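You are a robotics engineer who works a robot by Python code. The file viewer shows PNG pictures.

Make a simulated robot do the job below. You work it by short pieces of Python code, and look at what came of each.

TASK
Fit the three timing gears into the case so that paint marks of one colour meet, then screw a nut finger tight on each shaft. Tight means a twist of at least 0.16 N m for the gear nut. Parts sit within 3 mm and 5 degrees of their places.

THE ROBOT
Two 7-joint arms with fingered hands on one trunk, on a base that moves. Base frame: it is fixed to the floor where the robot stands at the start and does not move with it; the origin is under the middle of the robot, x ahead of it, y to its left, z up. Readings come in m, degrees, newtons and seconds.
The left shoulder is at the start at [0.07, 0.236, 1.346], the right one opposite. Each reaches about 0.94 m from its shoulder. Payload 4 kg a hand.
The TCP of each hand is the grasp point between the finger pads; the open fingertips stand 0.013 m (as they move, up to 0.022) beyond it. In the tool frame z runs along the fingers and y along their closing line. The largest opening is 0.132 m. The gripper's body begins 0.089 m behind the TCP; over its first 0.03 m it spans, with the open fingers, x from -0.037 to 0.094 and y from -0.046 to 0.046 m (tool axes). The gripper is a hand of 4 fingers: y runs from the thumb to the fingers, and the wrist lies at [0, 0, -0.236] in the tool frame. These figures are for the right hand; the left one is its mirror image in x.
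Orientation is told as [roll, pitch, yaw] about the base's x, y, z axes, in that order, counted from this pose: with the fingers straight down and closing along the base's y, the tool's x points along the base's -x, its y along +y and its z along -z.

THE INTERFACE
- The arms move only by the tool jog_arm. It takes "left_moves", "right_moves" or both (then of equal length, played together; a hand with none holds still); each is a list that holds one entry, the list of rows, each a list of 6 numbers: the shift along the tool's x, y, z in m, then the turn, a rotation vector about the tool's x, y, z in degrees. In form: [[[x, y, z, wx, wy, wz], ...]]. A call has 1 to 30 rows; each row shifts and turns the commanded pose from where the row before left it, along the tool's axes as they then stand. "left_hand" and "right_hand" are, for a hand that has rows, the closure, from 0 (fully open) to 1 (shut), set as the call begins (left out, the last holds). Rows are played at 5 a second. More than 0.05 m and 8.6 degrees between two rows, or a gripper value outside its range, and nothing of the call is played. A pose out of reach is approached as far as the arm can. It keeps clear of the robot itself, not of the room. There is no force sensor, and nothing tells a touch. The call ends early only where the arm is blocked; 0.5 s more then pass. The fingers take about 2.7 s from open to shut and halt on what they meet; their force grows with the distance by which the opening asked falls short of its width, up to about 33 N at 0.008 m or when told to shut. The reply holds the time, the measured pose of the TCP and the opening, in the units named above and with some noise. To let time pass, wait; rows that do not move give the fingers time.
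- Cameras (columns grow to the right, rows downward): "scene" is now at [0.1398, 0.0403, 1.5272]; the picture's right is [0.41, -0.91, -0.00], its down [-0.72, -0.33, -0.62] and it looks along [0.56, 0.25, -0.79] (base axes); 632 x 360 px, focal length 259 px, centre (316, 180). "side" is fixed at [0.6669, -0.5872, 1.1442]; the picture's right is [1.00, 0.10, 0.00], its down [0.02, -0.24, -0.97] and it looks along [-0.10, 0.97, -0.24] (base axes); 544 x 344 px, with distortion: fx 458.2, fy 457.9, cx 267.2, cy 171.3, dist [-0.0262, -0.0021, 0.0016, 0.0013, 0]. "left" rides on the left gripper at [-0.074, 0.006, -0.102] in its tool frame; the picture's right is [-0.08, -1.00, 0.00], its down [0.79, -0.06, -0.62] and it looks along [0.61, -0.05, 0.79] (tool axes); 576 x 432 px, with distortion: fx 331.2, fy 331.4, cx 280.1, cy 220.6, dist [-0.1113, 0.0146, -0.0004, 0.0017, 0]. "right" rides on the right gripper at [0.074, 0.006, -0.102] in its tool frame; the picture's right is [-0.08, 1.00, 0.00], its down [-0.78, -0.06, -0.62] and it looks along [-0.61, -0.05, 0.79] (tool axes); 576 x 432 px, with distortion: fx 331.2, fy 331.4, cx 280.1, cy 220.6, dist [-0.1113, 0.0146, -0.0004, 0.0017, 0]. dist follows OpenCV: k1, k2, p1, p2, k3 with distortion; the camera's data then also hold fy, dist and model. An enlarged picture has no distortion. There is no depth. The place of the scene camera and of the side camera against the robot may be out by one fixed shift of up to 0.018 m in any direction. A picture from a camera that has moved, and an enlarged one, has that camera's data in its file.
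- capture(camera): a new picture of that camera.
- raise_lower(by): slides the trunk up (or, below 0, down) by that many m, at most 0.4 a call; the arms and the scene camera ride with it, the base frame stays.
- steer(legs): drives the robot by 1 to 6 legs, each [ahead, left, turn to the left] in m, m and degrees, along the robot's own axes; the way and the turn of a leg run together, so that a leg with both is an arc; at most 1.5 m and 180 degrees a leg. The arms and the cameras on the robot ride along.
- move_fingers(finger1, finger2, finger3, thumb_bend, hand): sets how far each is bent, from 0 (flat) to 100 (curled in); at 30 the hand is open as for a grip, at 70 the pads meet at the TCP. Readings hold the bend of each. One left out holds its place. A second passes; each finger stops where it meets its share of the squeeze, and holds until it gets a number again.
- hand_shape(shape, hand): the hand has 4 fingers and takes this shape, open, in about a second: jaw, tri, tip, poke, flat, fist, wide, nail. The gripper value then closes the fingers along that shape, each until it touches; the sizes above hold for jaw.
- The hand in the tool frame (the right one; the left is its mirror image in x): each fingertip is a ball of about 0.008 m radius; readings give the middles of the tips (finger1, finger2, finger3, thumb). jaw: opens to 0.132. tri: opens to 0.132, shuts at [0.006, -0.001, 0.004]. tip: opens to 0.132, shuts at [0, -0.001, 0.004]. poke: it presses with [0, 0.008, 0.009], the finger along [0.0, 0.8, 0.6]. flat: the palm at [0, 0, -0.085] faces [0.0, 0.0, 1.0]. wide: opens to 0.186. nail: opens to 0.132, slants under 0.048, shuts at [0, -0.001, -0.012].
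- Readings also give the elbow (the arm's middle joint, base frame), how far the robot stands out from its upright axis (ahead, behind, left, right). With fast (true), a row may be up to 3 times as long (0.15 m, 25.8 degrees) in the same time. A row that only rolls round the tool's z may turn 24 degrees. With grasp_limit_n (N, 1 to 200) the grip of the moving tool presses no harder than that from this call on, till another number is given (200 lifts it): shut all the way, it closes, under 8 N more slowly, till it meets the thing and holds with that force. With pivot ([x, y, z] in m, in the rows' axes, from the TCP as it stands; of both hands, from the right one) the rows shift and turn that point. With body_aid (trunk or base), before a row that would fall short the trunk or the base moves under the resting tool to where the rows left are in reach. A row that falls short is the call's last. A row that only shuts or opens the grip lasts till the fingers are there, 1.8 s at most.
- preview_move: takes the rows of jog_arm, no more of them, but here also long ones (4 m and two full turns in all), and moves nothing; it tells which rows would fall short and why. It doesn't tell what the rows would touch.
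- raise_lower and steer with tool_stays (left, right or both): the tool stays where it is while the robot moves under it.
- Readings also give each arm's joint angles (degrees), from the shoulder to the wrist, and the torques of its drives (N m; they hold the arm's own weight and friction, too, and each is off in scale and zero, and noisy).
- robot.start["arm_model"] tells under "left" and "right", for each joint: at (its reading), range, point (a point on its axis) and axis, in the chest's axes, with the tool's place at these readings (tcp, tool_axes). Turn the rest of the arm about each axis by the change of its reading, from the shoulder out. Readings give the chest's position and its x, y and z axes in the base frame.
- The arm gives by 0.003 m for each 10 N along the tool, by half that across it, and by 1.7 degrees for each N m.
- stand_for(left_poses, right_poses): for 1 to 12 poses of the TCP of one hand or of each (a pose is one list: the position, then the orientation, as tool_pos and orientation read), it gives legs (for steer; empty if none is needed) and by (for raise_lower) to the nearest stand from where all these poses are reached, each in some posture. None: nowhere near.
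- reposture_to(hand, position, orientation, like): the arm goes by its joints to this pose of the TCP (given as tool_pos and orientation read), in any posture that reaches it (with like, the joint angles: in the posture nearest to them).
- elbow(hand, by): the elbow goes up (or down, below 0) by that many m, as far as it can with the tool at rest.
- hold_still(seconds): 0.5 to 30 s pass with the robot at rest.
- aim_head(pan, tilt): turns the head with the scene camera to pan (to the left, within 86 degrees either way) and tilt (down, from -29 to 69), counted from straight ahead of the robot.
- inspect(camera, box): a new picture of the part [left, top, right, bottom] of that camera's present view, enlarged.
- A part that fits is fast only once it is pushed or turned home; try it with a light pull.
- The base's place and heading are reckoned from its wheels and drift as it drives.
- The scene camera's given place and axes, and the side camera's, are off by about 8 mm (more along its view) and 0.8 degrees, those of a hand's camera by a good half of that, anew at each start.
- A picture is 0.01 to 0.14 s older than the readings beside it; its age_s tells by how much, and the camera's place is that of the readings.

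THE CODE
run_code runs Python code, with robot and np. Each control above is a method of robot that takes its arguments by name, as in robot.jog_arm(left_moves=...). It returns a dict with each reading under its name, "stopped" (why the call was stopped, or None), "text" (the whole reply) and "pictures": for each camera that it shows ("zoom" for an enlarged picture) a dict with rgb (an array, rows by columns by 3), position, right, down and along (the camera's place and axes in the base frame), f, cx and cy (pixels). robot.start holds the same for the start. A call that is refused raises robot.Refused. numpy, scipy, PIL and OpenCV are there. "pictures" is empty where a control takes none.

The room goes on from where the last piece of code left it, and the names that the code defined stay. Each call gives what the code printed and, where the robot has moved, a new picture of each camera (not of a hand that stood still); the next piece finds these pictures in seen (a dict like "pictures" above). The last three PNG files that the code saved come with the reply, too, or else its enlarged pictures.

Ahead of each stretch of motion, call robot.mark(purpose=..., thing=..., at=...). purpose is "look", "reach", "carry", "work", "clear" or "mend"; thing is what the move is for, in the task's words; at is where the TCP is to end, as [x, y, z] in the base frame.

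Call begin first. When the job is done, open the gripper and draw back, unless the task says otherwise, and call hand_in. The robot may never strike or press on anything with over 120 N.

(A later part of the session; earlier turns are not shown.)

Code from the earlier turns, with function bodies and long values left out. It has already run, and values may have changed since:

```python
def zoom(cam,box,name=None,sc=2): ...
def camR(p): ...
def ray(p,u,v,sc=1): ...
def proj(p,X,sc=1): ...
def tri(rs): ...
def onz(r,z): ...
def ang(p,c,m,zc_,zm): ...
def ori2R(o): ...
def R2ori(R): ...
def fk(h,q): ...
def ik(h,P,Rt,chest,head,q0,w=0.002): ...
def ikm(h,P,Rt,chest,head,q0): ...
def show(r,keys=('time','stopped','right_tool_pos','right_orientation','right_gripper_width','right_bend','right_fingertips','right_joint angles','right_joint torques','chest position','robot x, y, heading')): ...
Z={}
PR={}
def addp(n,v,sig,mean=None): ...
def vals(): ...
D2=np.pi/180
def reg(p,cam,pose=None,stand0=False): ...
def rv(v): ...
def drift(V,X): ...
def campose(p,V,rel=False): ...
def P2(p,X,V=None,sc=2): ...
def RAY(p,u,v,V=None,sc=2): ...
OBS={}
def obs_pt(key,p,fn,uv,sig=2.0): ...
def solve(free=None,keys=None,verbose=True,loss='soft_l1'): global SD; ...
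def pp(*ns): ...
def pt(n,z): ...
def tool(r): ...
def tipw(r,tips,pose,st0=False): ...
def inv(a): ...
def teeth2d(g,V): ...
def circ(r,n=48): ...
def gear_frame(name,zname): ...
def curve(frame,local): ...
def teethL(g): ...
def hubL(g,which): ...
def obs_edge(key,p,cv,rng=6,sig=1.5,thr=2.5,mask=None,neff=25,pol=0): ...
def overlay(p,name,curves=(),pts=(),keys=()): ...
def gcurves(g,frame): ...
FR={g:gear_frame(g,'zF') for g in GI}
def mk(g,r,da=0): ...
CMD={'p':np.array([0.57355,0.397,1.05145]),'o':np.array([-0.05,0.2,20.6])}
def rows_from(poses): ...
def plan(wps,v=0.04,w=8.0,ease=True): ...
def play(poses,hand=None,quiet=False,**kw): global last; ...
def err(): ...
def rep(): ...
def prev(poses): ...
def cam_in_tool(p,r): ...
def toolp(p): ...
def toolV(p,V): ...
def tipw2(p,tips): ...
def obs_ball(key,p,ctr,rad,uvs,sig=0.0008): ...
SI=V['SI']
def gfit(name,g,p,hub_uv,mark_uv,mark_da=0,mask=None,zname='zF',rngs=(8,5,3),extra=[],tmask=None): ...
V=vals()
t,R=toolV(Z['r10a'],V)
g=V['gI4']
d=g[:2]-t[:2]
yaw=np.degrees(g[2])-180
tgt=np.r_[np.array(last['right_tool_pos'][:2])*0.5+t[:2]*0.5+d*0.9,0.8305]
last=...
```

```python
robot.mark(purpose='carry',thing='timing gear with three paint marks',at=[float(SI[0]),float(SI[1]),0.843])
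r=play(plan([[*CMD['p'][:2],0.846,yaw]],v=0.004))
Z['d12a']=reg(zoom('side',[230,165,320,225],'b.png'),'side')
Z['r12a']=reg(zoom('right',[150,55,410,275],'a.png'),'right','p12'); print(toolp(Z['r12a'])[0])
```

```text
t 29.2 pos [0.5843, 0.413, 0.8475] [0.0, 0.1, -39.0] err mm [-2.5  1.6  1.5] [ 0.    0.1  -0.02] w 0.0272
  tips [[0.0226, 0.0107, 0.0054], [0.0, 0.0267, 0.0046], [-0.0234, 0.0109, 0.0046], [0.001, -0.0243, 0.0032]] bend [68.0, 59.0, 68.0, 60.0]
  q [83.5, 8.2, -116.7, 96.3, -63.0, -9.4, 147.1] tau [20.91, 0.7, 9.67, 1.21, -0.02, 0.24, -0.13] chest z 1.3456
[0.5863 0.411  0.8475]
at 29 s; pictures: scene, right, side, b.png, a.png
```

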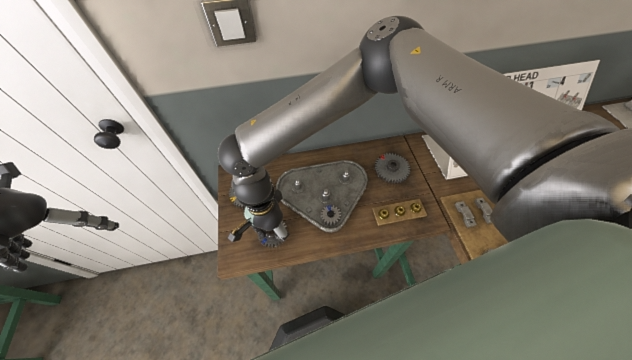

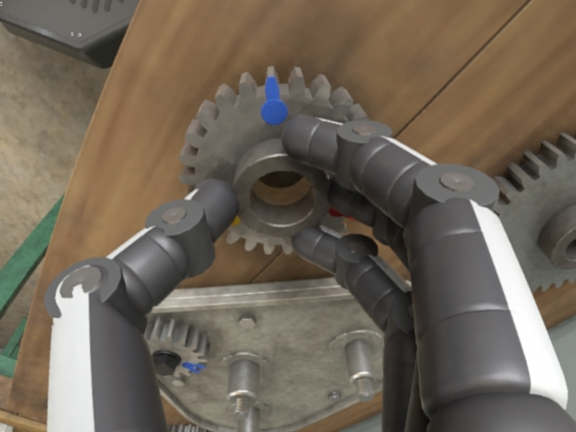

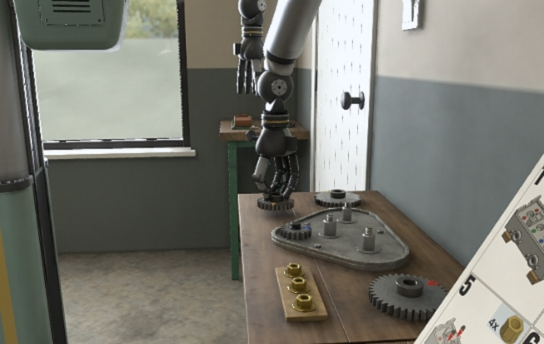

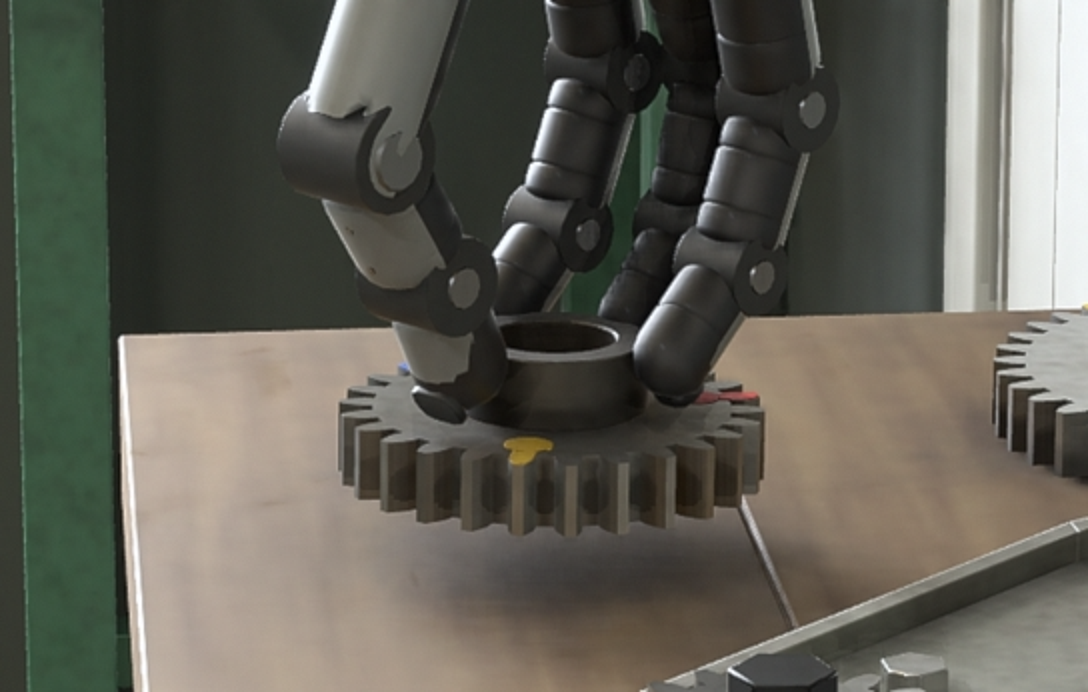

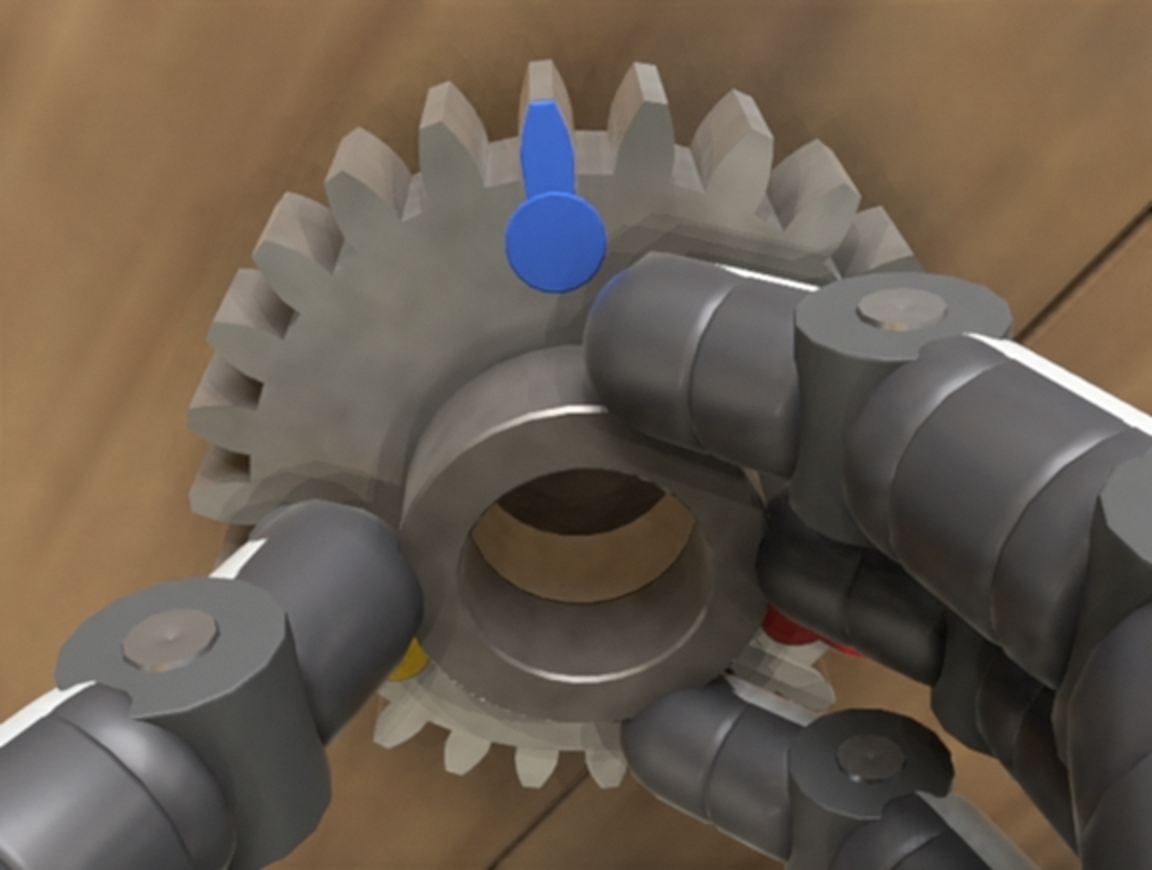

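```python
RG0=np.diag([1.,-1,-1])
def hand_frame(name,p):
    def f(V):
        t,R=toolV(p,V); h=V[name]; return R@RG0@rv(h[3:]),t+R@h[:3]
    return f
def tool_mask(p,tips,rad=0.011):
    # hide image points covered by the fingers (capsules from the tips back along the links)
    t,R=toolV(p,vals()); pts=[]
    for i,T in enumerate(np.array(tips)):
        sg=-1 if i==3 else 1; rr=rad+(0.0015 if i==3 else 0)
        ch=[T,T+[0,sg*0.014,-0.018],np.array([T[0],T[1]*0.5+sg*0.036,-0.043]),np.array([T[0],sg*0.04,-0.07])]
        for k,(a_,b_) in enumerate(zip(ch[:-1],ch[1:])):
            for u in np.linspace(0,1,6): pts.append((a_+(b_-a_)*u,rr-0.0015+0.0035*min(1,k+u)))
    W=np.array([t+R@x for x,_ in pts]); uv=P2(p,W); rp=np.array([r_ for _,r_ in pts])/((W-p['position'])@p['R'][:,2])*p['f']*2*1.05
    return lambda q:(np.linalg.norm(q[:,None]-uv[None],axis=2)>rp[None]).all(1)
def hfit(name,g,p,init,tips,rngs=(8,5,3),sig=[.003]*3+[.04]*3,extra=[]):
    addp(name,init,sig); fr=hand_frame(name,p); FR[name]=fr; m=tool_mask(p,tips)
    ks=[f'e.{name}.{p["pose"]}.{w}' for w in('t','hubR','bore')]
    for rng in rngs:
        obs_edge(ks[0],p,curve(fr,teethL(g)),rng=rng,sig=1.3,mask=m,neff=40)
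        for k,w in zip(ks[1:],('hubR','bore')): obs_edge(k,p,curve(fr,hubL(g,w)),rng=rng,sig=2,neff=12,mask=m)
        solve(free=[name]+extra,keys=[k for k in ks if k in OBS],verbose=False)
    h=PR[name][0]; print(name,'in hand mm',np.round(h[:3]*1000,2),'deg',np.round(np.degrees(h[3:]),2),'+-',np.round(SD[name][:3]*1000,2),np.round(np.degrees(SD[name][3:]),2))
    return h
h11=hfit('h11','gI',Z['r11a'],[0,0.0005,0.016,0,0,0],last['right_fingertips'])
h12=hfit('h12','gI',Z['r12a'],h11,last['right_fingertips'])
overlay(Z['r12a'],'c.png',gcurves('gI',FR['h12']),keys=['e.h12.p12.t'])
def tool_for(h,xyz,ang):
    Rg=rv([0,0,ang*D2]); R=Rg@(RG0@rv(h[3:])).T; t=np.array(xyz)-R@h[:3]; return np.r_[t,R2ori(R)]
V=vals(); SI=V['SI']; aI=np.degrees(np.arctan2(*(V['gP'][:2]-SI)[::-1]))%360; print(SI,aI,np.degrees(V['gP'][2]),V['zS'],V['zPF'],V['zW'])
top=tool_for(h12,[*SI,V['zS'][0]+0.014+0.008],aI); low=tool_for(h12,[*SI,V['zS'][0]+0.014-0.004],aI); print(top,low)
```

```text
h11 in hand mm [-0.04  1.24 16.3 ] deg [-0.07  0.19  0.09] +- [0.09 0.03 0.14] [0.18 0.13 0.05]
h12 in hand mm [-0.17  1.2  16.72] deg [1.23 0.46 0.21] +- [0.08 0.03 0.14] [0.2  0.13 0.06]
[0.7033 0.2598] 190.12317405808975 10.17468744453449 [0.852] [0.8273] [0.8117]
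[0.7035 0.2583 0.8907 1.2335 0.4603 9.9153] [0.7035 0.2583 0.8787 1.2335 0.4603 9.9153]
at 29 s; pictures: c.png
```

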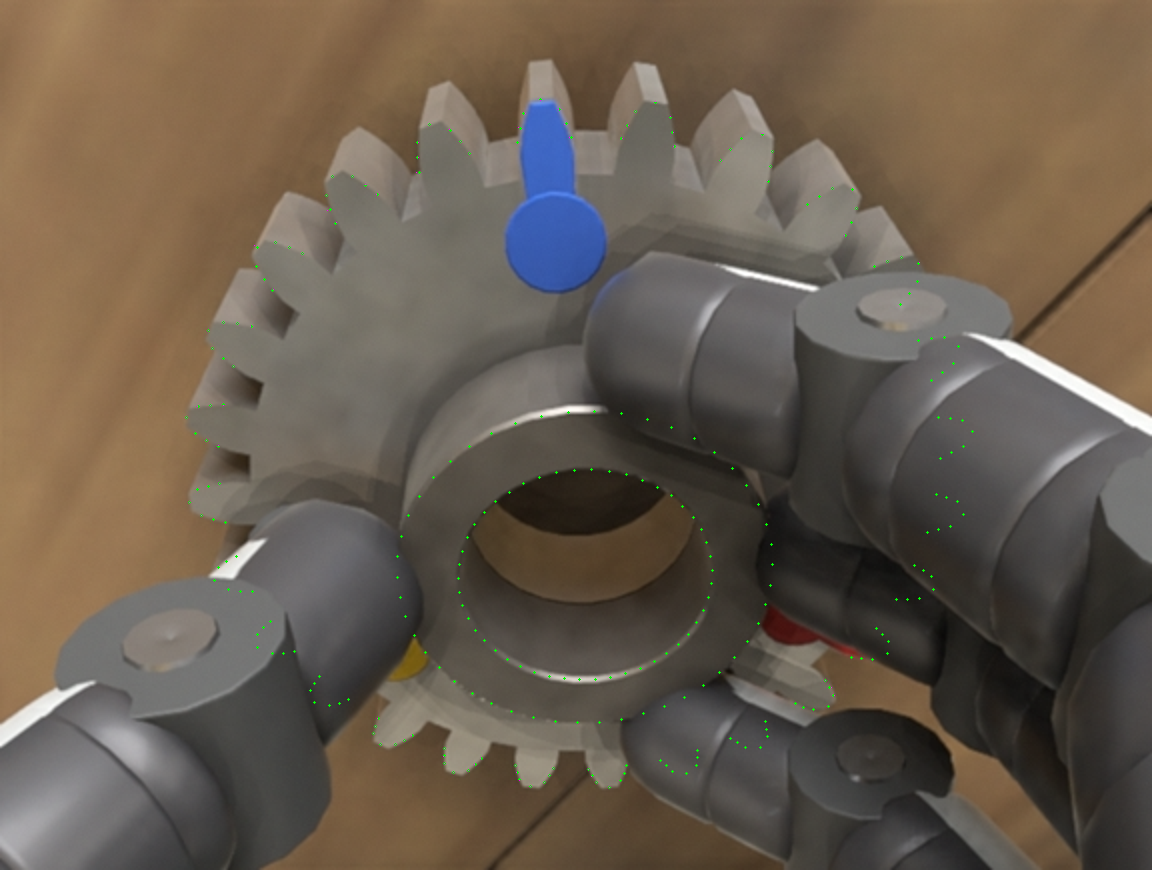

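```python
TH=0.015
top=tool_for(h12,[*SI,0.852+TH+0.008],aI); low=tool_for(h12,[*SI,0.845+TH],aI)
w1=np.r_[0.60,0.392,0.880,0.2,0.1,-32]; w2=top+np.r_[-0.012,0.014,0.005,0,0,-4]
ps=plan([w1,w2,top],v=0.022,w=6); 
ps2=[top+(low-top)*u for u in (0.15,0.45,0.8,1,1,1)]
r=play(ps+ps2)
Z['d13a']=reg(zoom('side',[280,185,380,250],'b.png'),'side')
Z['r13a']=reg(zoom('right',[130,0,430,260],'a.png'),'right','p13'); print(toolp(Z['r13a'])[0])
h13=hfit('h13','gI',Z['r13a'],h12,last['right_fingertips'])
overlay(Z['r13a'],'a.png',gcurves('gI',FR['h13'])+[curve(FR['gP'],teethL('gP'))],[pt('SI','zS')(vals())])
```

```text
t 33.0 pos [0.7031, 0.2589, 0.8774] [1.0, 0.4, 10.0] err mm [-0.4  0.6  0.7] [-0.23 -0.06  0.08] w 0.0278
  tips [[0.0226, 0.0122, 0.0045], [0.0001, 0.0233, 0.0048], [-0.0223, 0.0115, 0.0055], [0.0, -0.0235, 0.004]] bend [68.0, 61.0, 68.0, 61.0]
  q [92.6, 34.4, -123.2, 102.9, -57.6, -4.2, 77.2] tau [19.72, 1.99, 8.22, 0.92, -0.16, 0.25, -0.1] chest z 1.3443
[0.7031 0.2594 0.8782]
h13 in hand mm [ 1.19  2.76 15.2 ] deg [-3.49 -2.07  2.76] +- [0.28 0.27 0.55] [0.85 1.34 0.51]
at 33 s; pictures: scene, right, side, b.png, a.png
```

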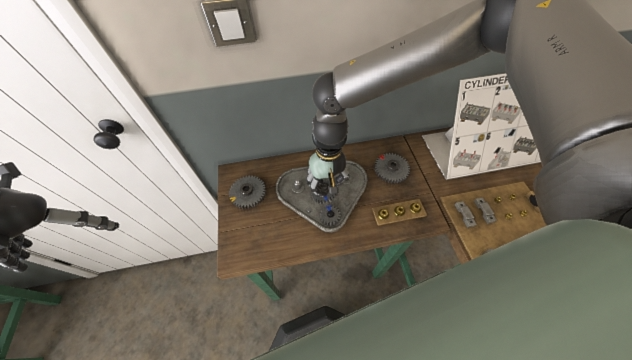

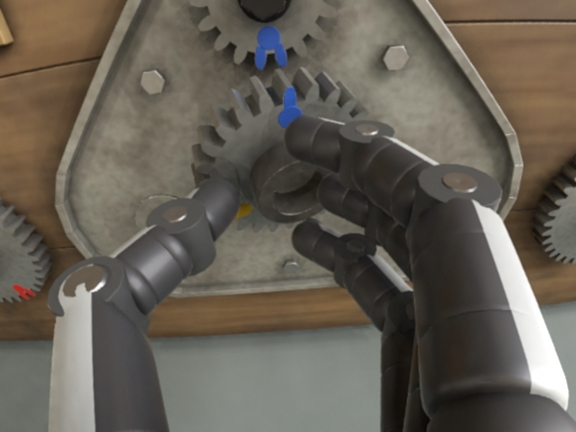

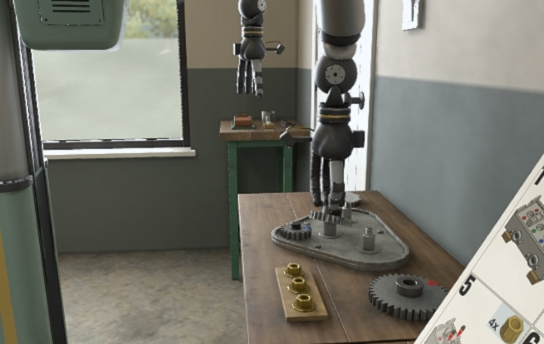

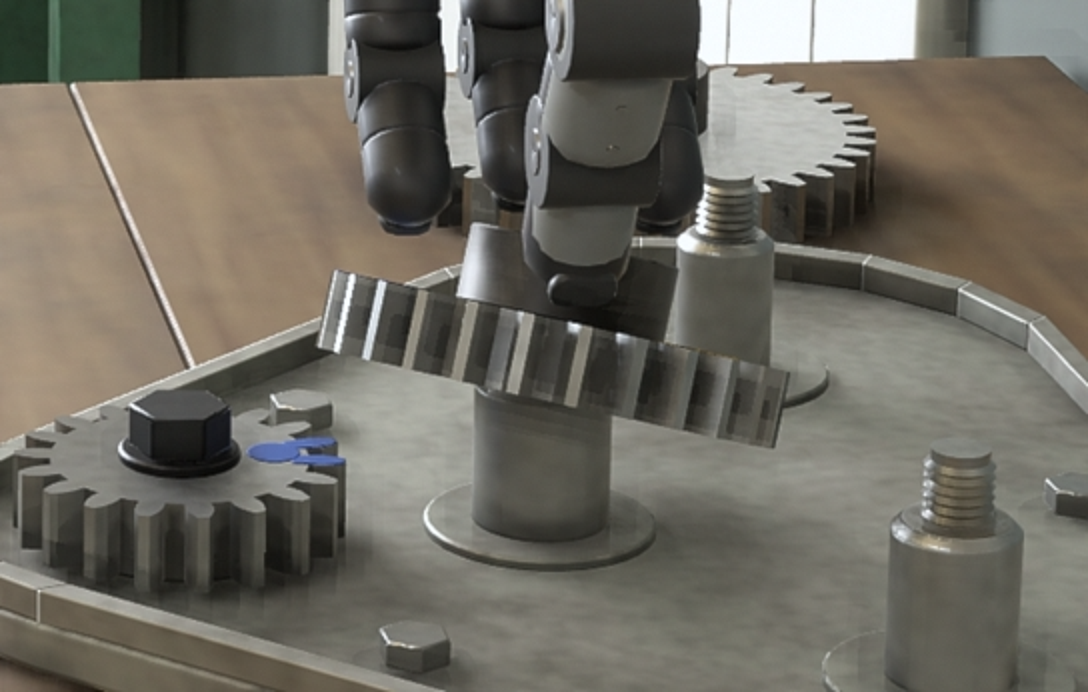

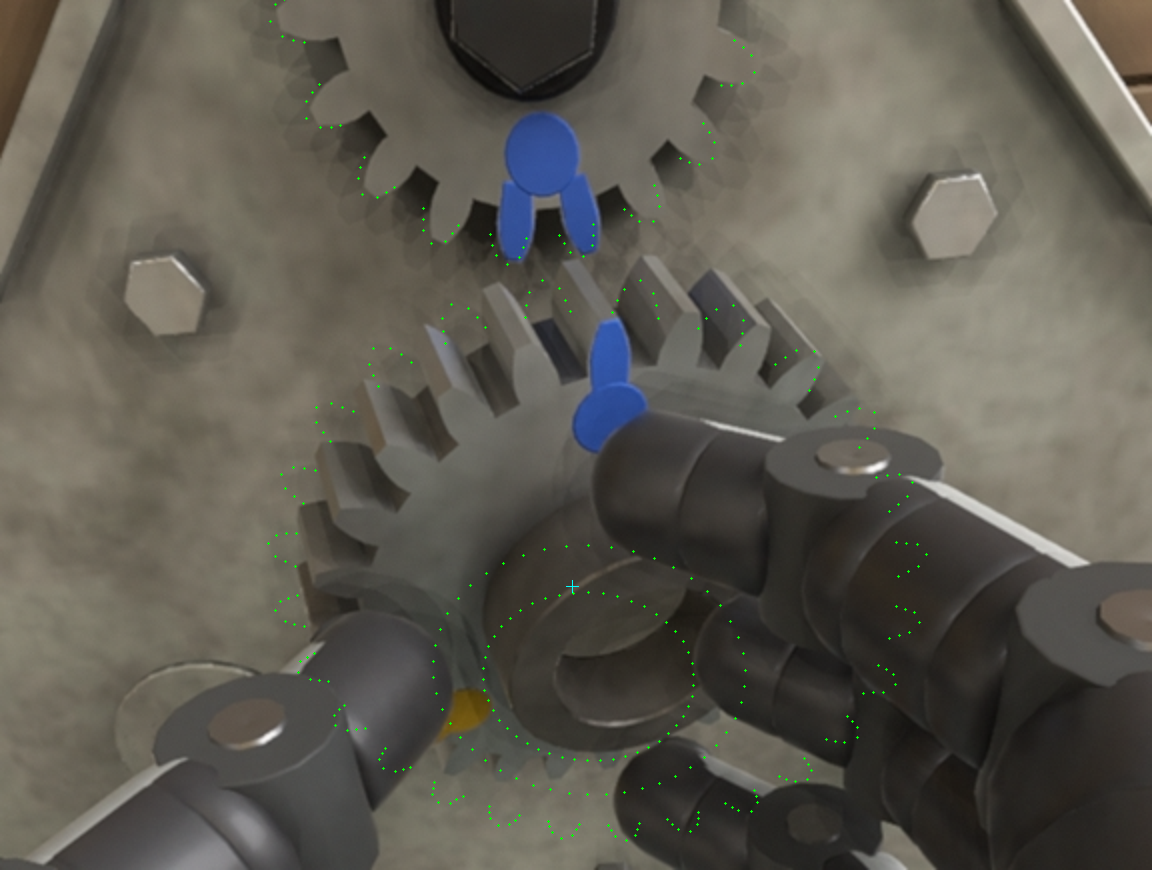

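```python
for k in [k for k in OBS if 'h13' in k]: OBS.pop(k)
PR.pop('h13')
Z['d13b']=reg(zoom('side',[285,190,375,250],'b.png'),'side')
Z['r13b']=reg(zoom('right',[170,40,390,260],'a.png'),'right','p13')
Z['s13']=reg(zoom('scene',[275,165,380,225],'c.png'),'scene','ps13')
print(Z['r13b']['position'],Z['r13a']['position'])
```

```text
[0.6301 0.2503 0.9804] [0.6301 0.2503 0.9804]
at 33 s; pictures: b.png, a.png, c.png
```

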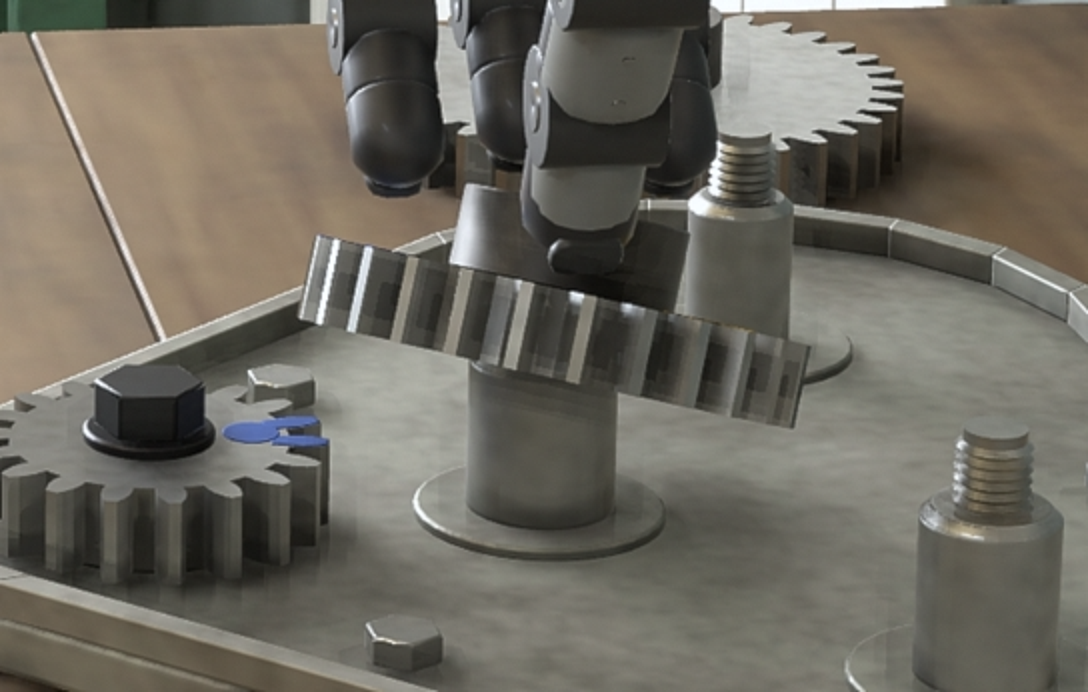

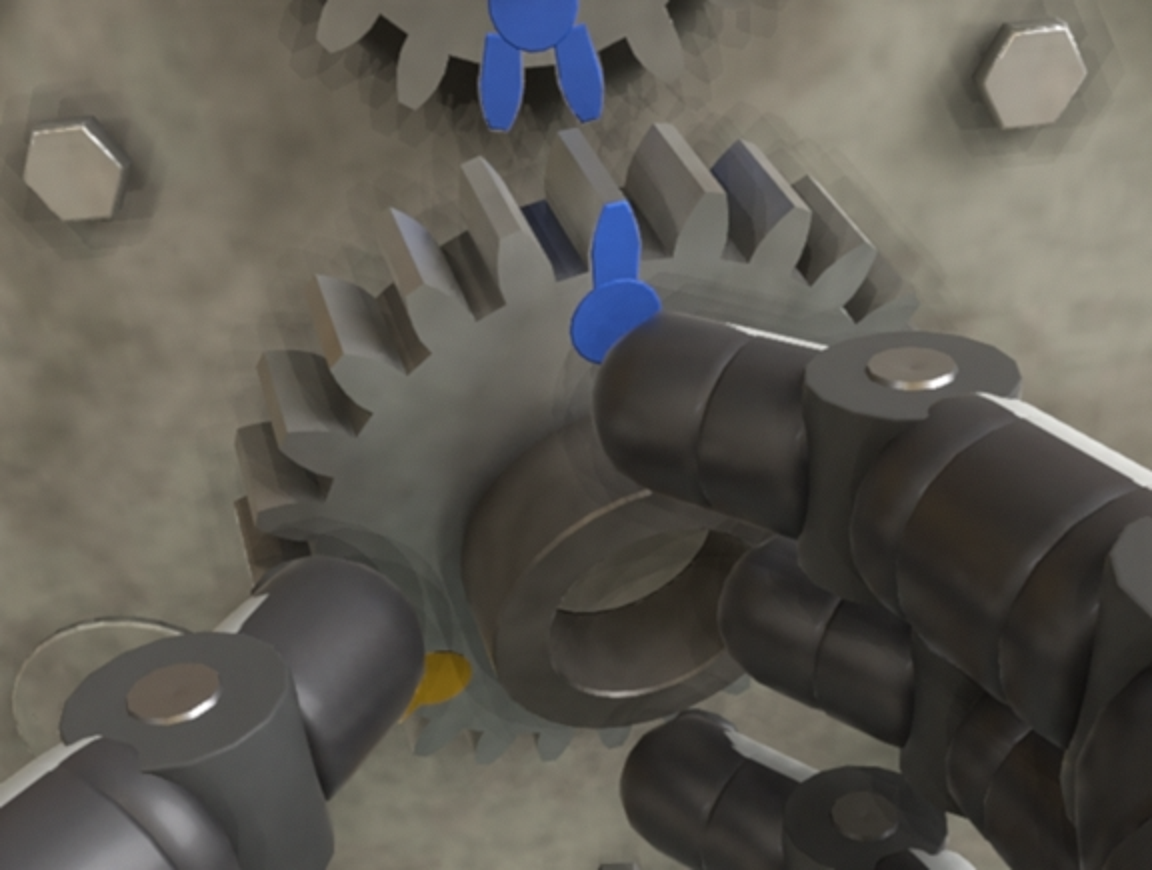

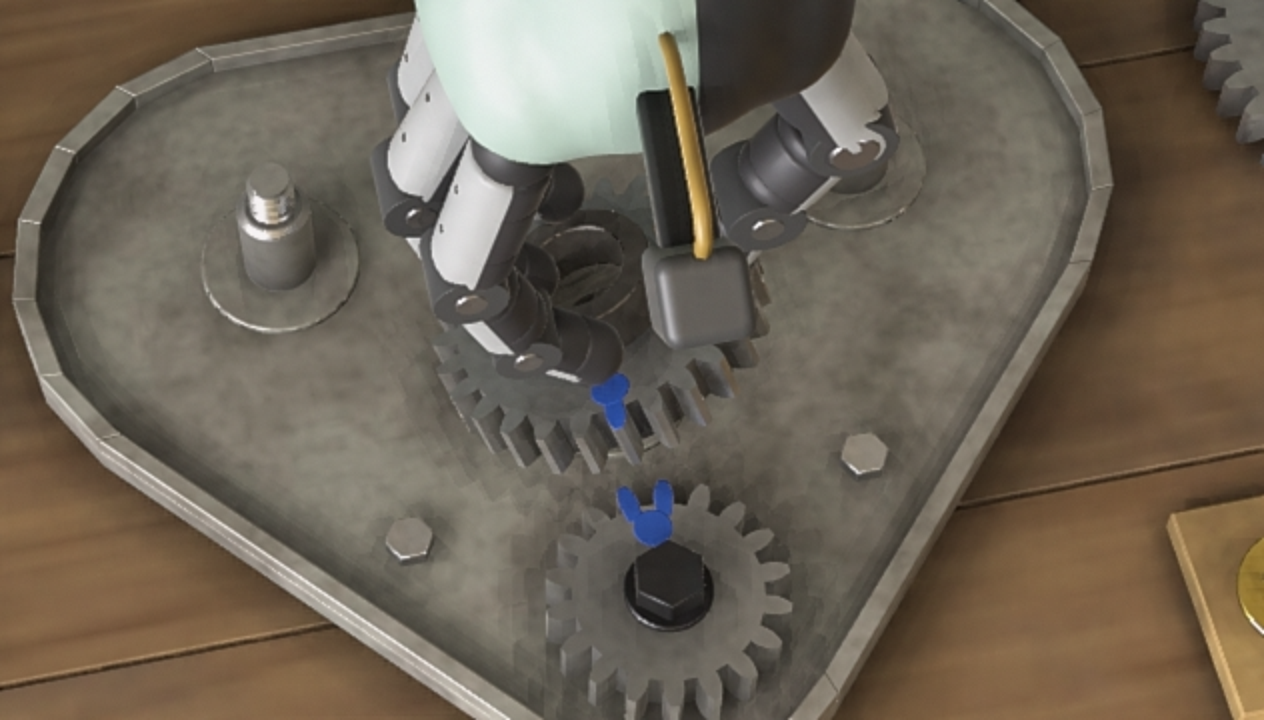

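```python
def free_frame(name):
    def f(V): q=V[name]; return rv([q[3],q[4],0])@rv([0,0,q[5]]),q[:3]
    return f
def reg_case(p,tips=None,rngs=(8,4,3),extra=()):
    m=tool_mask(p,tips) if tips is not None else None
    k=f'e.gP.{p["pose"]}.{id(p)}'
    for rng in rngs:
        obs_edge(k,p,curve(FR['gP'],teethL('gP')),rng=rng,sig=1.3,mask=m)
        solve(free=[p['pose']],keys=[k]+list(extra),verbose=False)
obs_pt('r13a.b2',Z['r13a'],pt('b2','zB'),(954,217),2.5);obs_pt('r13a.b3',Z['r13a'],pt('b3','zB'),(164,295),2.5)
solve(free=['p13'],keys=['r13a.b2','r13a.b3']); reg_case(Z['r13a'],extra=['r13a.b2','r13a.b3'])
for (n,z),uv in {('SR','zS'):(269,181),('b2','zB'):(408,537),('b3','zB'):(864,451),('SR','zW'):(280,263)}.items(): obs_pt(f's13.{n}{z}',Z['s13'],pt(n,z),uv)
addp('f1',[0.705,0.263,0.857,-0.25,0.2,190*D2],[.01]*3+[.3]*3); FR['f1']=free_frame('f1'); addp('TH',0.015,0.002)
def tips_fn(fr,ks,dz,N=26,ra=0.0419):
    def f(V):
        R,t=fr(V); A=np.array(ks)*2*np.pi/N; return np.c_[ra*np.cos(A),ra*np.sin(A),-np.array(dz)*V['TH'][0]]@R.T+t
    return f
obs_pt('f1.r',Z['r13b'],tips_fn(FR['f1'],[0,0,1,1,2,2,-1,-1,-2,-2,-3,-3],[0,1]*6),[(617,203),(570,131),(512,238),(474,160),(420,290),(392,210),(715,194),(665,125),(801,211),(740,143),(869,252),(808,177)],3)
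obs_pt('f1.s',Z['s13'],tips_fn(FR['f1'],[0,0],[0,1]),[(619,428),(634,463)],3)
obs_pt('f1.d',Z['d13b'],lambda V:np.array([[0,0,0],[0,0,-V['TH'][0]],[0,0,V['hh'][0]]])@FR['f1'](V)[0].T+V['f1'][:3],[(564,291),(546.5,373.5),(577.5,208.5)],2)
solve()
for rng in (5,3):
    m=tool_mask(Z['r13b'],last['right_fingertips'])
    obs_edge('e.f1.t',Z['r13b'],curve(FR['f1'],teethL('gI')),rng=rng,sig=1.5,mask=m,thr=2)
    for w in('hubR','bore'): obs_edge('e.f1.'+w,Z['r13b'],curve(FR['f1'],hubL('gI',w)),rng=rng,sig=2,neff=10,mask=m,thr=2)
    solve()
pp('f1','TH','SI','p13','zS','zPF','zW','right'); V=vals(); print(np.degrees(V['f1'][3:]))
R,t=FR['f1'](V); print('bore bottom centre',t-R[:,2]*0.015,'hub top',t+R[:,2]*0.014,'axis',R[:,2])
overlay(Z['r13b'],'a.png',gcurves('gI',FR['f1'])+[curve(FR['gP'],teethL('gP'))],[pt('SI','zS')(vals())])
overlay(Z['d13b'],'b.png',gcurves('gI',FR['f1'])+[curve(FR['gP'],teethL('gP'))],[np.array([[*V['SI'],z] for z in (0.852,0.84,0.812)]),np.array([[*V['SY'],z] for z in (0.852,0.84,0.838,0.812)])])
```

```text
iters 1 rms>1.3: {}
iters 3 rms>1.3: {'r1a.SY.zS': 3.1, 'r1a.pin.zP': 1.9, 'r1b.gI.zH': 1.8}
iters 2 rms>1.3: {'r1a.SY.zS': 3.1, 'r1a.pin.zP': 1.9, 'r1b.gI.zH': 1.8}
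iters 1 rms>1.3: {'r1a.SY.zS': 3.1, 'r1a.pin.zP': 1.9, 'r1b.gI.zH': 1.8}
f1 [ 706.13  265.08  848.76 -321.29  194.84 3297.09] +- [0.39 0.34 0.32 3.53 2.9  2.61]
TH [14.1] +- [0.21]
SI [703.04 260.29] +- [0.43 0.39]
p13 [ 0.15 -0.25  0.15 -0.55 -0.35 -0.2 ] +- [0.26 0.26 0.22 1.   0.99 0.96]
zS [852.11] +- [0.34]
zPF [827.37] +- [0.33]
zW [811.81] +- [0.37]
right [ 0.75  0.76  2.88 -9.05  1.33  8.3 ] +- [0.27 0.24 0.3  0.73 1.37 1.54]
[-18.4084  11.1637 188.9094]
bore bottom centre [0.7033 0.2604 0.8348] hub top [0.7088 0.2695 0.8618] axis [0.1903 0.3138 0.9302]
at 33 s; pictures: a.png, b.png
```

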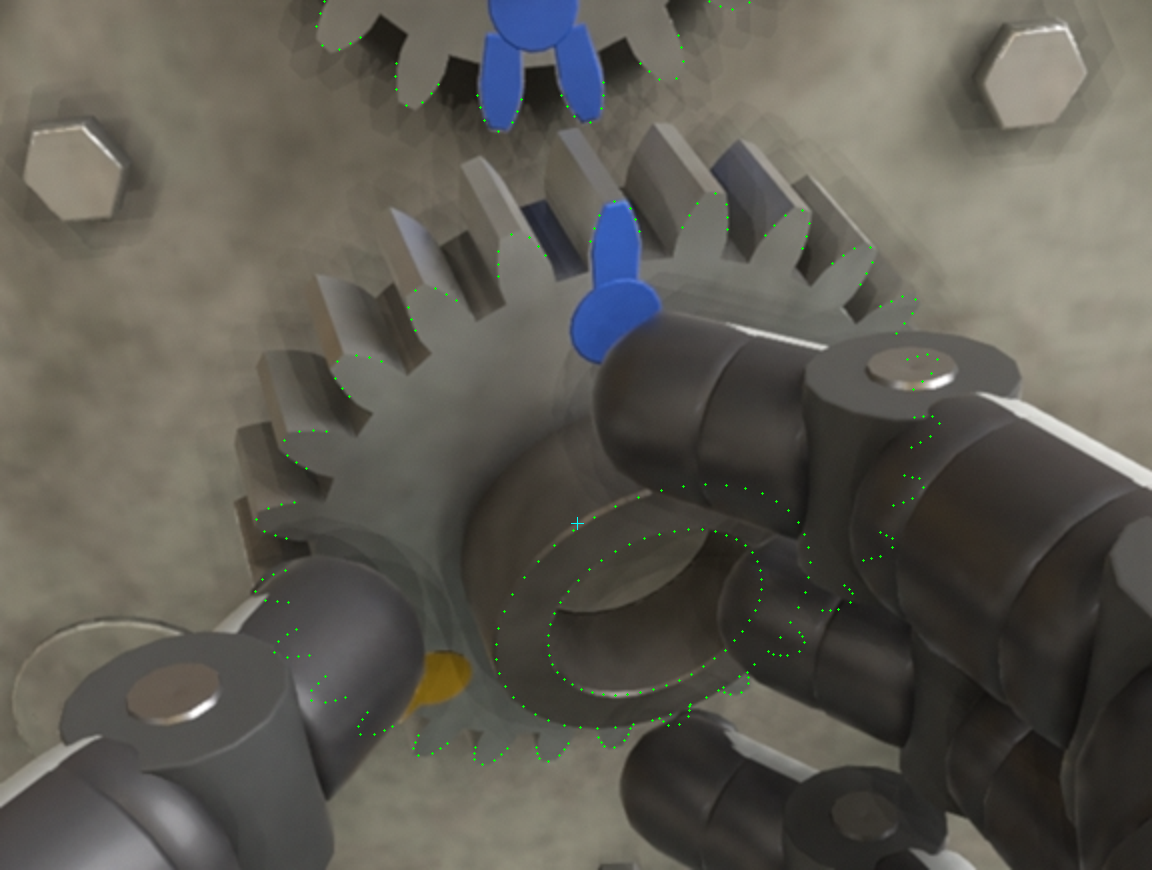

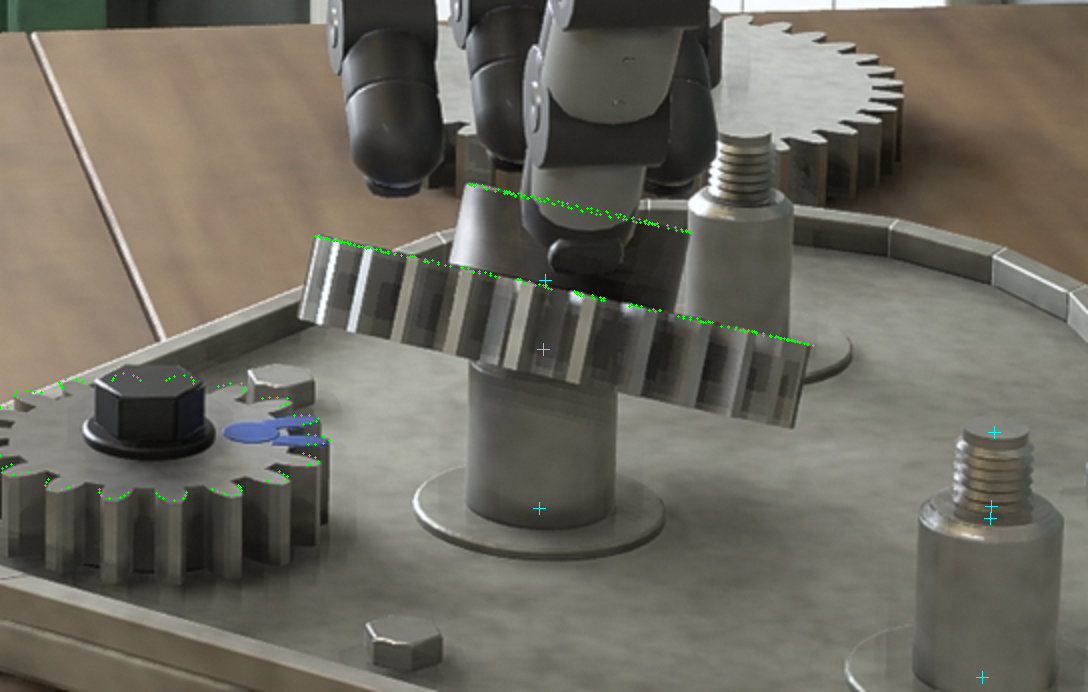

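```python
V=vals(); SI=V['SI']
robot.mark(purpose='mend',thing='timing gear with three paint marks',at=[float(SI[0]),float(SI[1]),0.867])
r=play(plan([[SI[0],SI[1],0.886,4],[SI[0],SI[1],0.886,-24],[SI[0],SI[1],0.882,-31]],v=0.006,w=8),hand=0.62)
r=play(plan([[SI[0],SI[1],0.866,-31]],v=0.002))
Z['d14']=reg(zoom('side',[285,190,375,250],'b.png'),'side')
Z['r14']=reg(zoom('right',[110,10,410,270],'a.png'),'right','p14')
```

```text
t 35.0 pos [0.704, 0.2605, 0.8824] [-0.1, -0.3, -30.9] err mm [1.  0.2 0.4] [-0.1 -0.3  0.1] w 0.0498
  tips [[0.0225, 0.0331, 0.0045], [-0.0004, 0.0329, 0.005], [-0.0234, 0.0331, 0.0055], [0.0003, -0.0351, 0.0028]] bend [55.0, 55.0, 55.0, 55.0]
  q [88.4, 35.6, -115.7, 102.5, -64.3, -7.3, 117.3] tau [19.83, 2.13, 8.24, 1.15, 0.02, 0.2, -0.17] chest z 1.3443
t 36.9 pos [0.7049, 0.2599, 0.8685] [-0.1, -0.1, -30.8] err mm [ 1.9 -0.4  2.5] [-0.1 -0.1  0.2] w 0.0508
  tips [[0.0225, 0.0331, 0.0045], [-0.0004, 0.0329, 0.005], [-0.0234, 0.0331, 0.0055], [0.0001, -0.0362, 0.0033]] bend [55.0, 55.0, 55.0, 54.0]
  q [86.7, 35.1, -116.1, 100.7, -62.9, -7.9, 115.8] tau [18.19, 2.07, 7.75, 0.98, 0.31, -0.03, -0.19] chest z 1.3443
at 37 s; pictures: scene, right, side, b.png, a.png
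```

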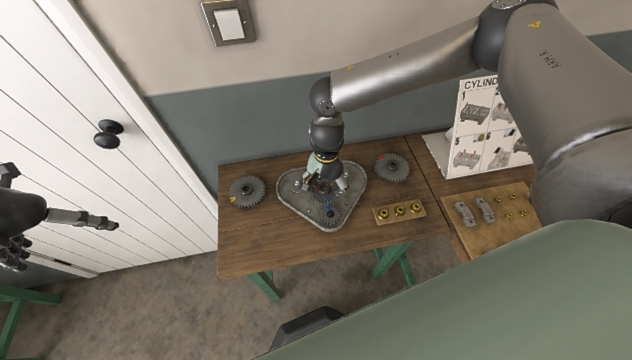

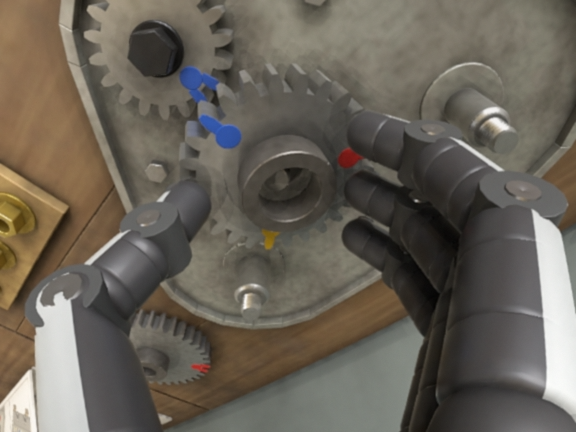

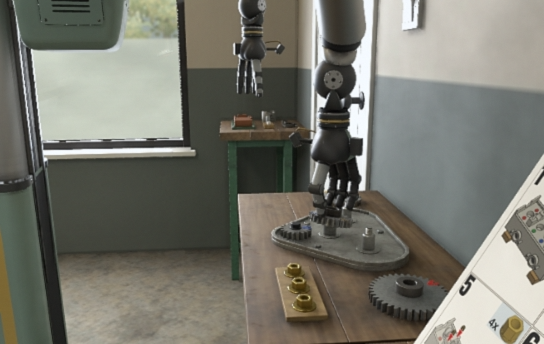

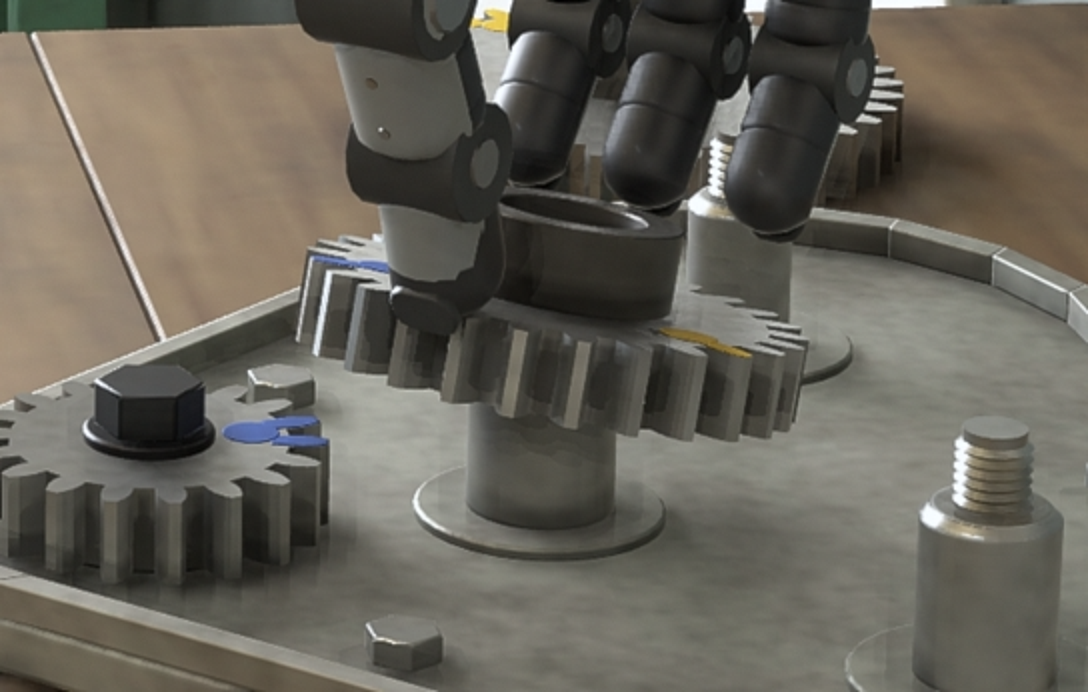

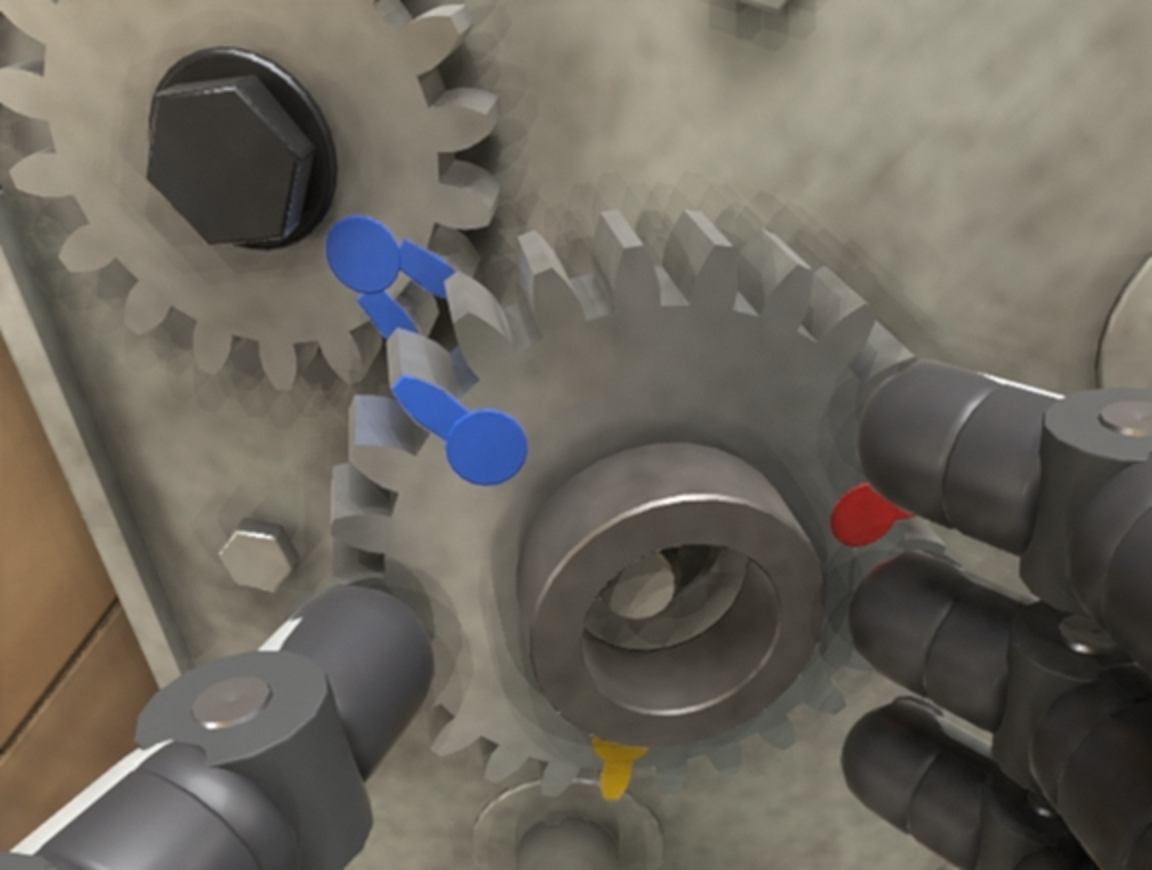

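```python
def ffit(name,g,p,init,tips,pts=None,rngs=(8,5,3),extra=(),sig=[.005]*3+[.2]*3):
    addp(name,init,sig); fr=free_frame(name); FR[name]=fr; m=tool_mask(p,tips) if tips is not None else None
    ks=[f'e.{name}.{w}' for w in('t','hubR','bore')]; ex=list(extra)
    if pts:
        L=np.array([x for x,_ in pts]); obs_pt(name+'.pts',p,lambda V:L@fr(V)[0].T+fr(V)[1],[u for _,u in pts],4); ex.append(name+'.pts'); solve(free=[name],keys=ex,verbose=False)
    for rng in rngs:
        obs_edge(ks[0],p,curve(fr,teethL(g)),rng=rng,sig=1.3,mask=m,neff=40,thr=2)
        for k,w in zip(ks[1:],('hubR','bore')): obs_edge(k,p,curve(fr,hubL(g,w)),rng=rng,sig=2,neff=12,mask=m,thr=2)
        solve(free=[name],keys=[k for k in ks if k in OBS]+ex,verbose=False)
    V=vals(); R,t=fr(V); a=R[:,2]
    print(name,'face',np.round(t*1000,2),'tilt %.1f toward %.0f'%(np.degrees(np.arccos(a[2])),np.degrees(np.arctan2(a[1],a[0]))),'ang %.2f'%np.degrees(V[name][5]),'bottom',np.round((t-a*0.014)*1000,2))
def tp(k,N=26,ra=0.0419,z=0): A=k*2*np.pi/N; return [ra*np.cos(A),ra*np.sin(A),z]
obs_pt('r14.b3',Z['r14'],pt('b3','zB'),(256,561),2.5); solve(free=['p14'],keys=['r14.b3'],verbose=False); reg_case(Z['r14'],extra=['r14.b3'])
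ffit('f2','gI',Z['r14'],[0.705,0.262,0.849,-0.1,0.17,198*D2],last['right_fingertips'],pts=[(tp(0),(398,384)),(tp(9),(613,798)),([0,0,0.014],(679,624)),(tp(0,z=-0.014),(396,336)),(tp(-3),(632,250)),(tp(-3,z=-0.014),(610,212))])
overlay(Z['r14'],'a.png',gcurves('gI',FR['f2'])+[curve(FR['gP'],teethL('gP'))],[pt('SI','zS')(vals())])
overlay(Z['d14'],'b.png',gcurves('gI',FR['f2']))
```

```text
f2 face [705.25 262.36 849.36] tilt 12.4 toward 46 ang 189.94 bottom [703.18 260.18 835.69]
at 37 s; pictures: a.png, b.png
```

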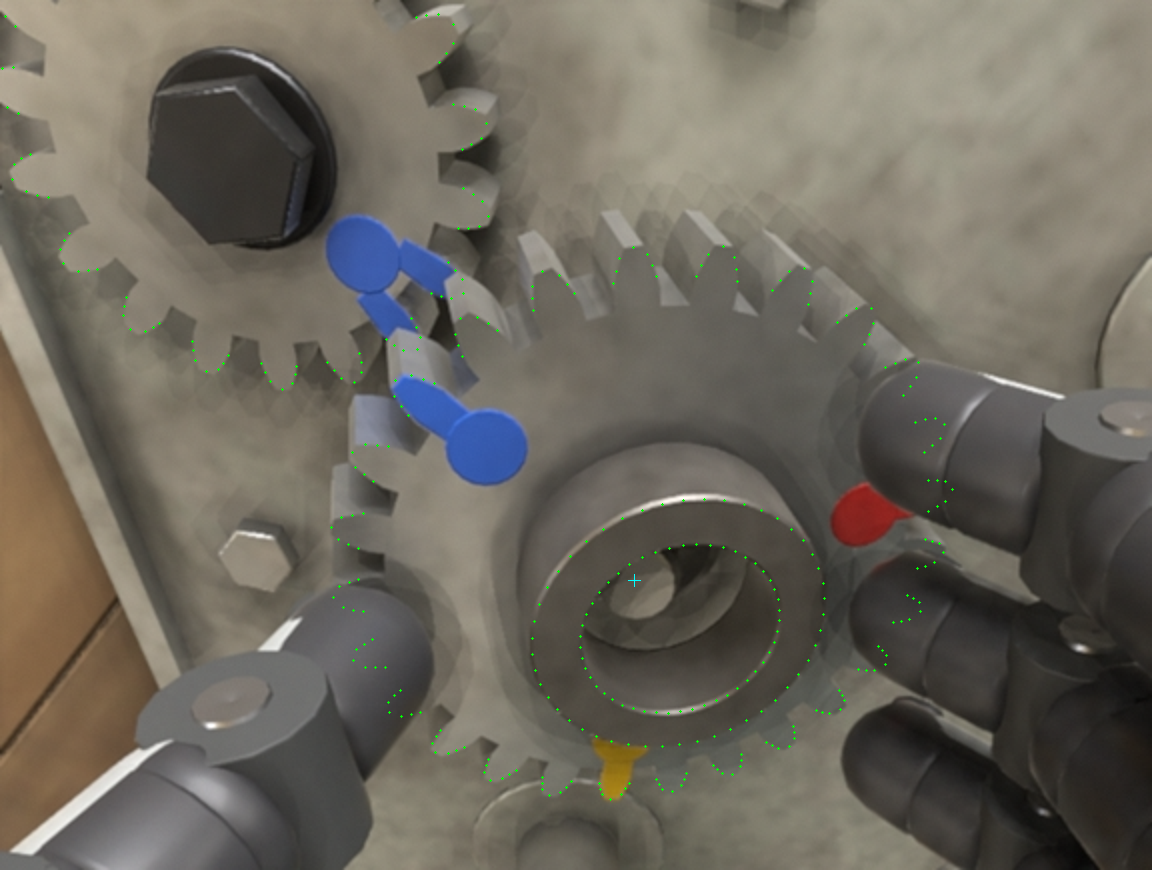

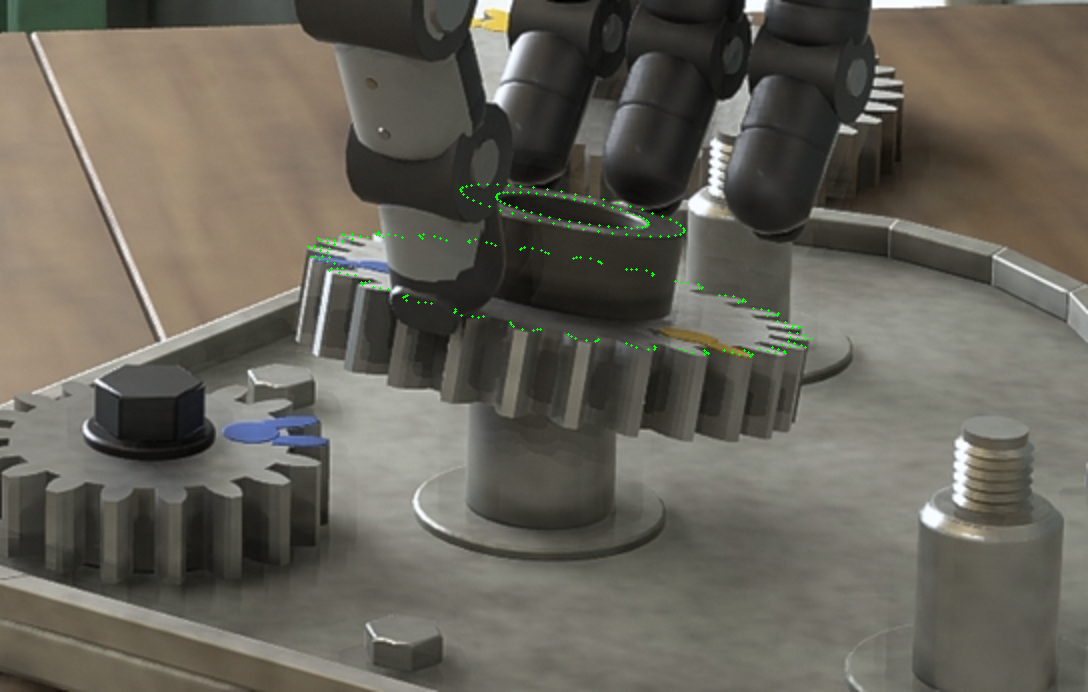

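```python
r=play(plan([[SI[0]+0.0008,SI[1]+0.0015,0.857,-31]],v=0.0015))
Z['d15']=reg(zoom('side',[285,190,375,250],'b.png'),'side')
Z['r15']=reg(zoom('right',[110,10,410,270],'a.png'),'right','p15')
```

```text
t 38.7 pos [0.7036, 0.2612, 0.8584] [0.1, -0.1, -30.8] err mm [-0.2 -0.6  1.4] [ 0.1 -0.1  0.2] w 0.0501
  tips [[0.0225, 0.0331, 0.0045], [-0.0004, 0.0329, 0.005], [-0.0234, 0.0331, 0.0055], [0.0001, -0.0335, 0.0037]] bend [55.0, 55.0, 55.0, 55.0]
  q [85.5, 34.8, -116.3, 99.8, -61.9, -8.6, 115.2] tau [18.82, 1.66, 8.44, 0.76, 0.0, 0.13, -0.12] chest z 1.3443
at 39 s; pictures: scene, right, side, b.png, a.png
```

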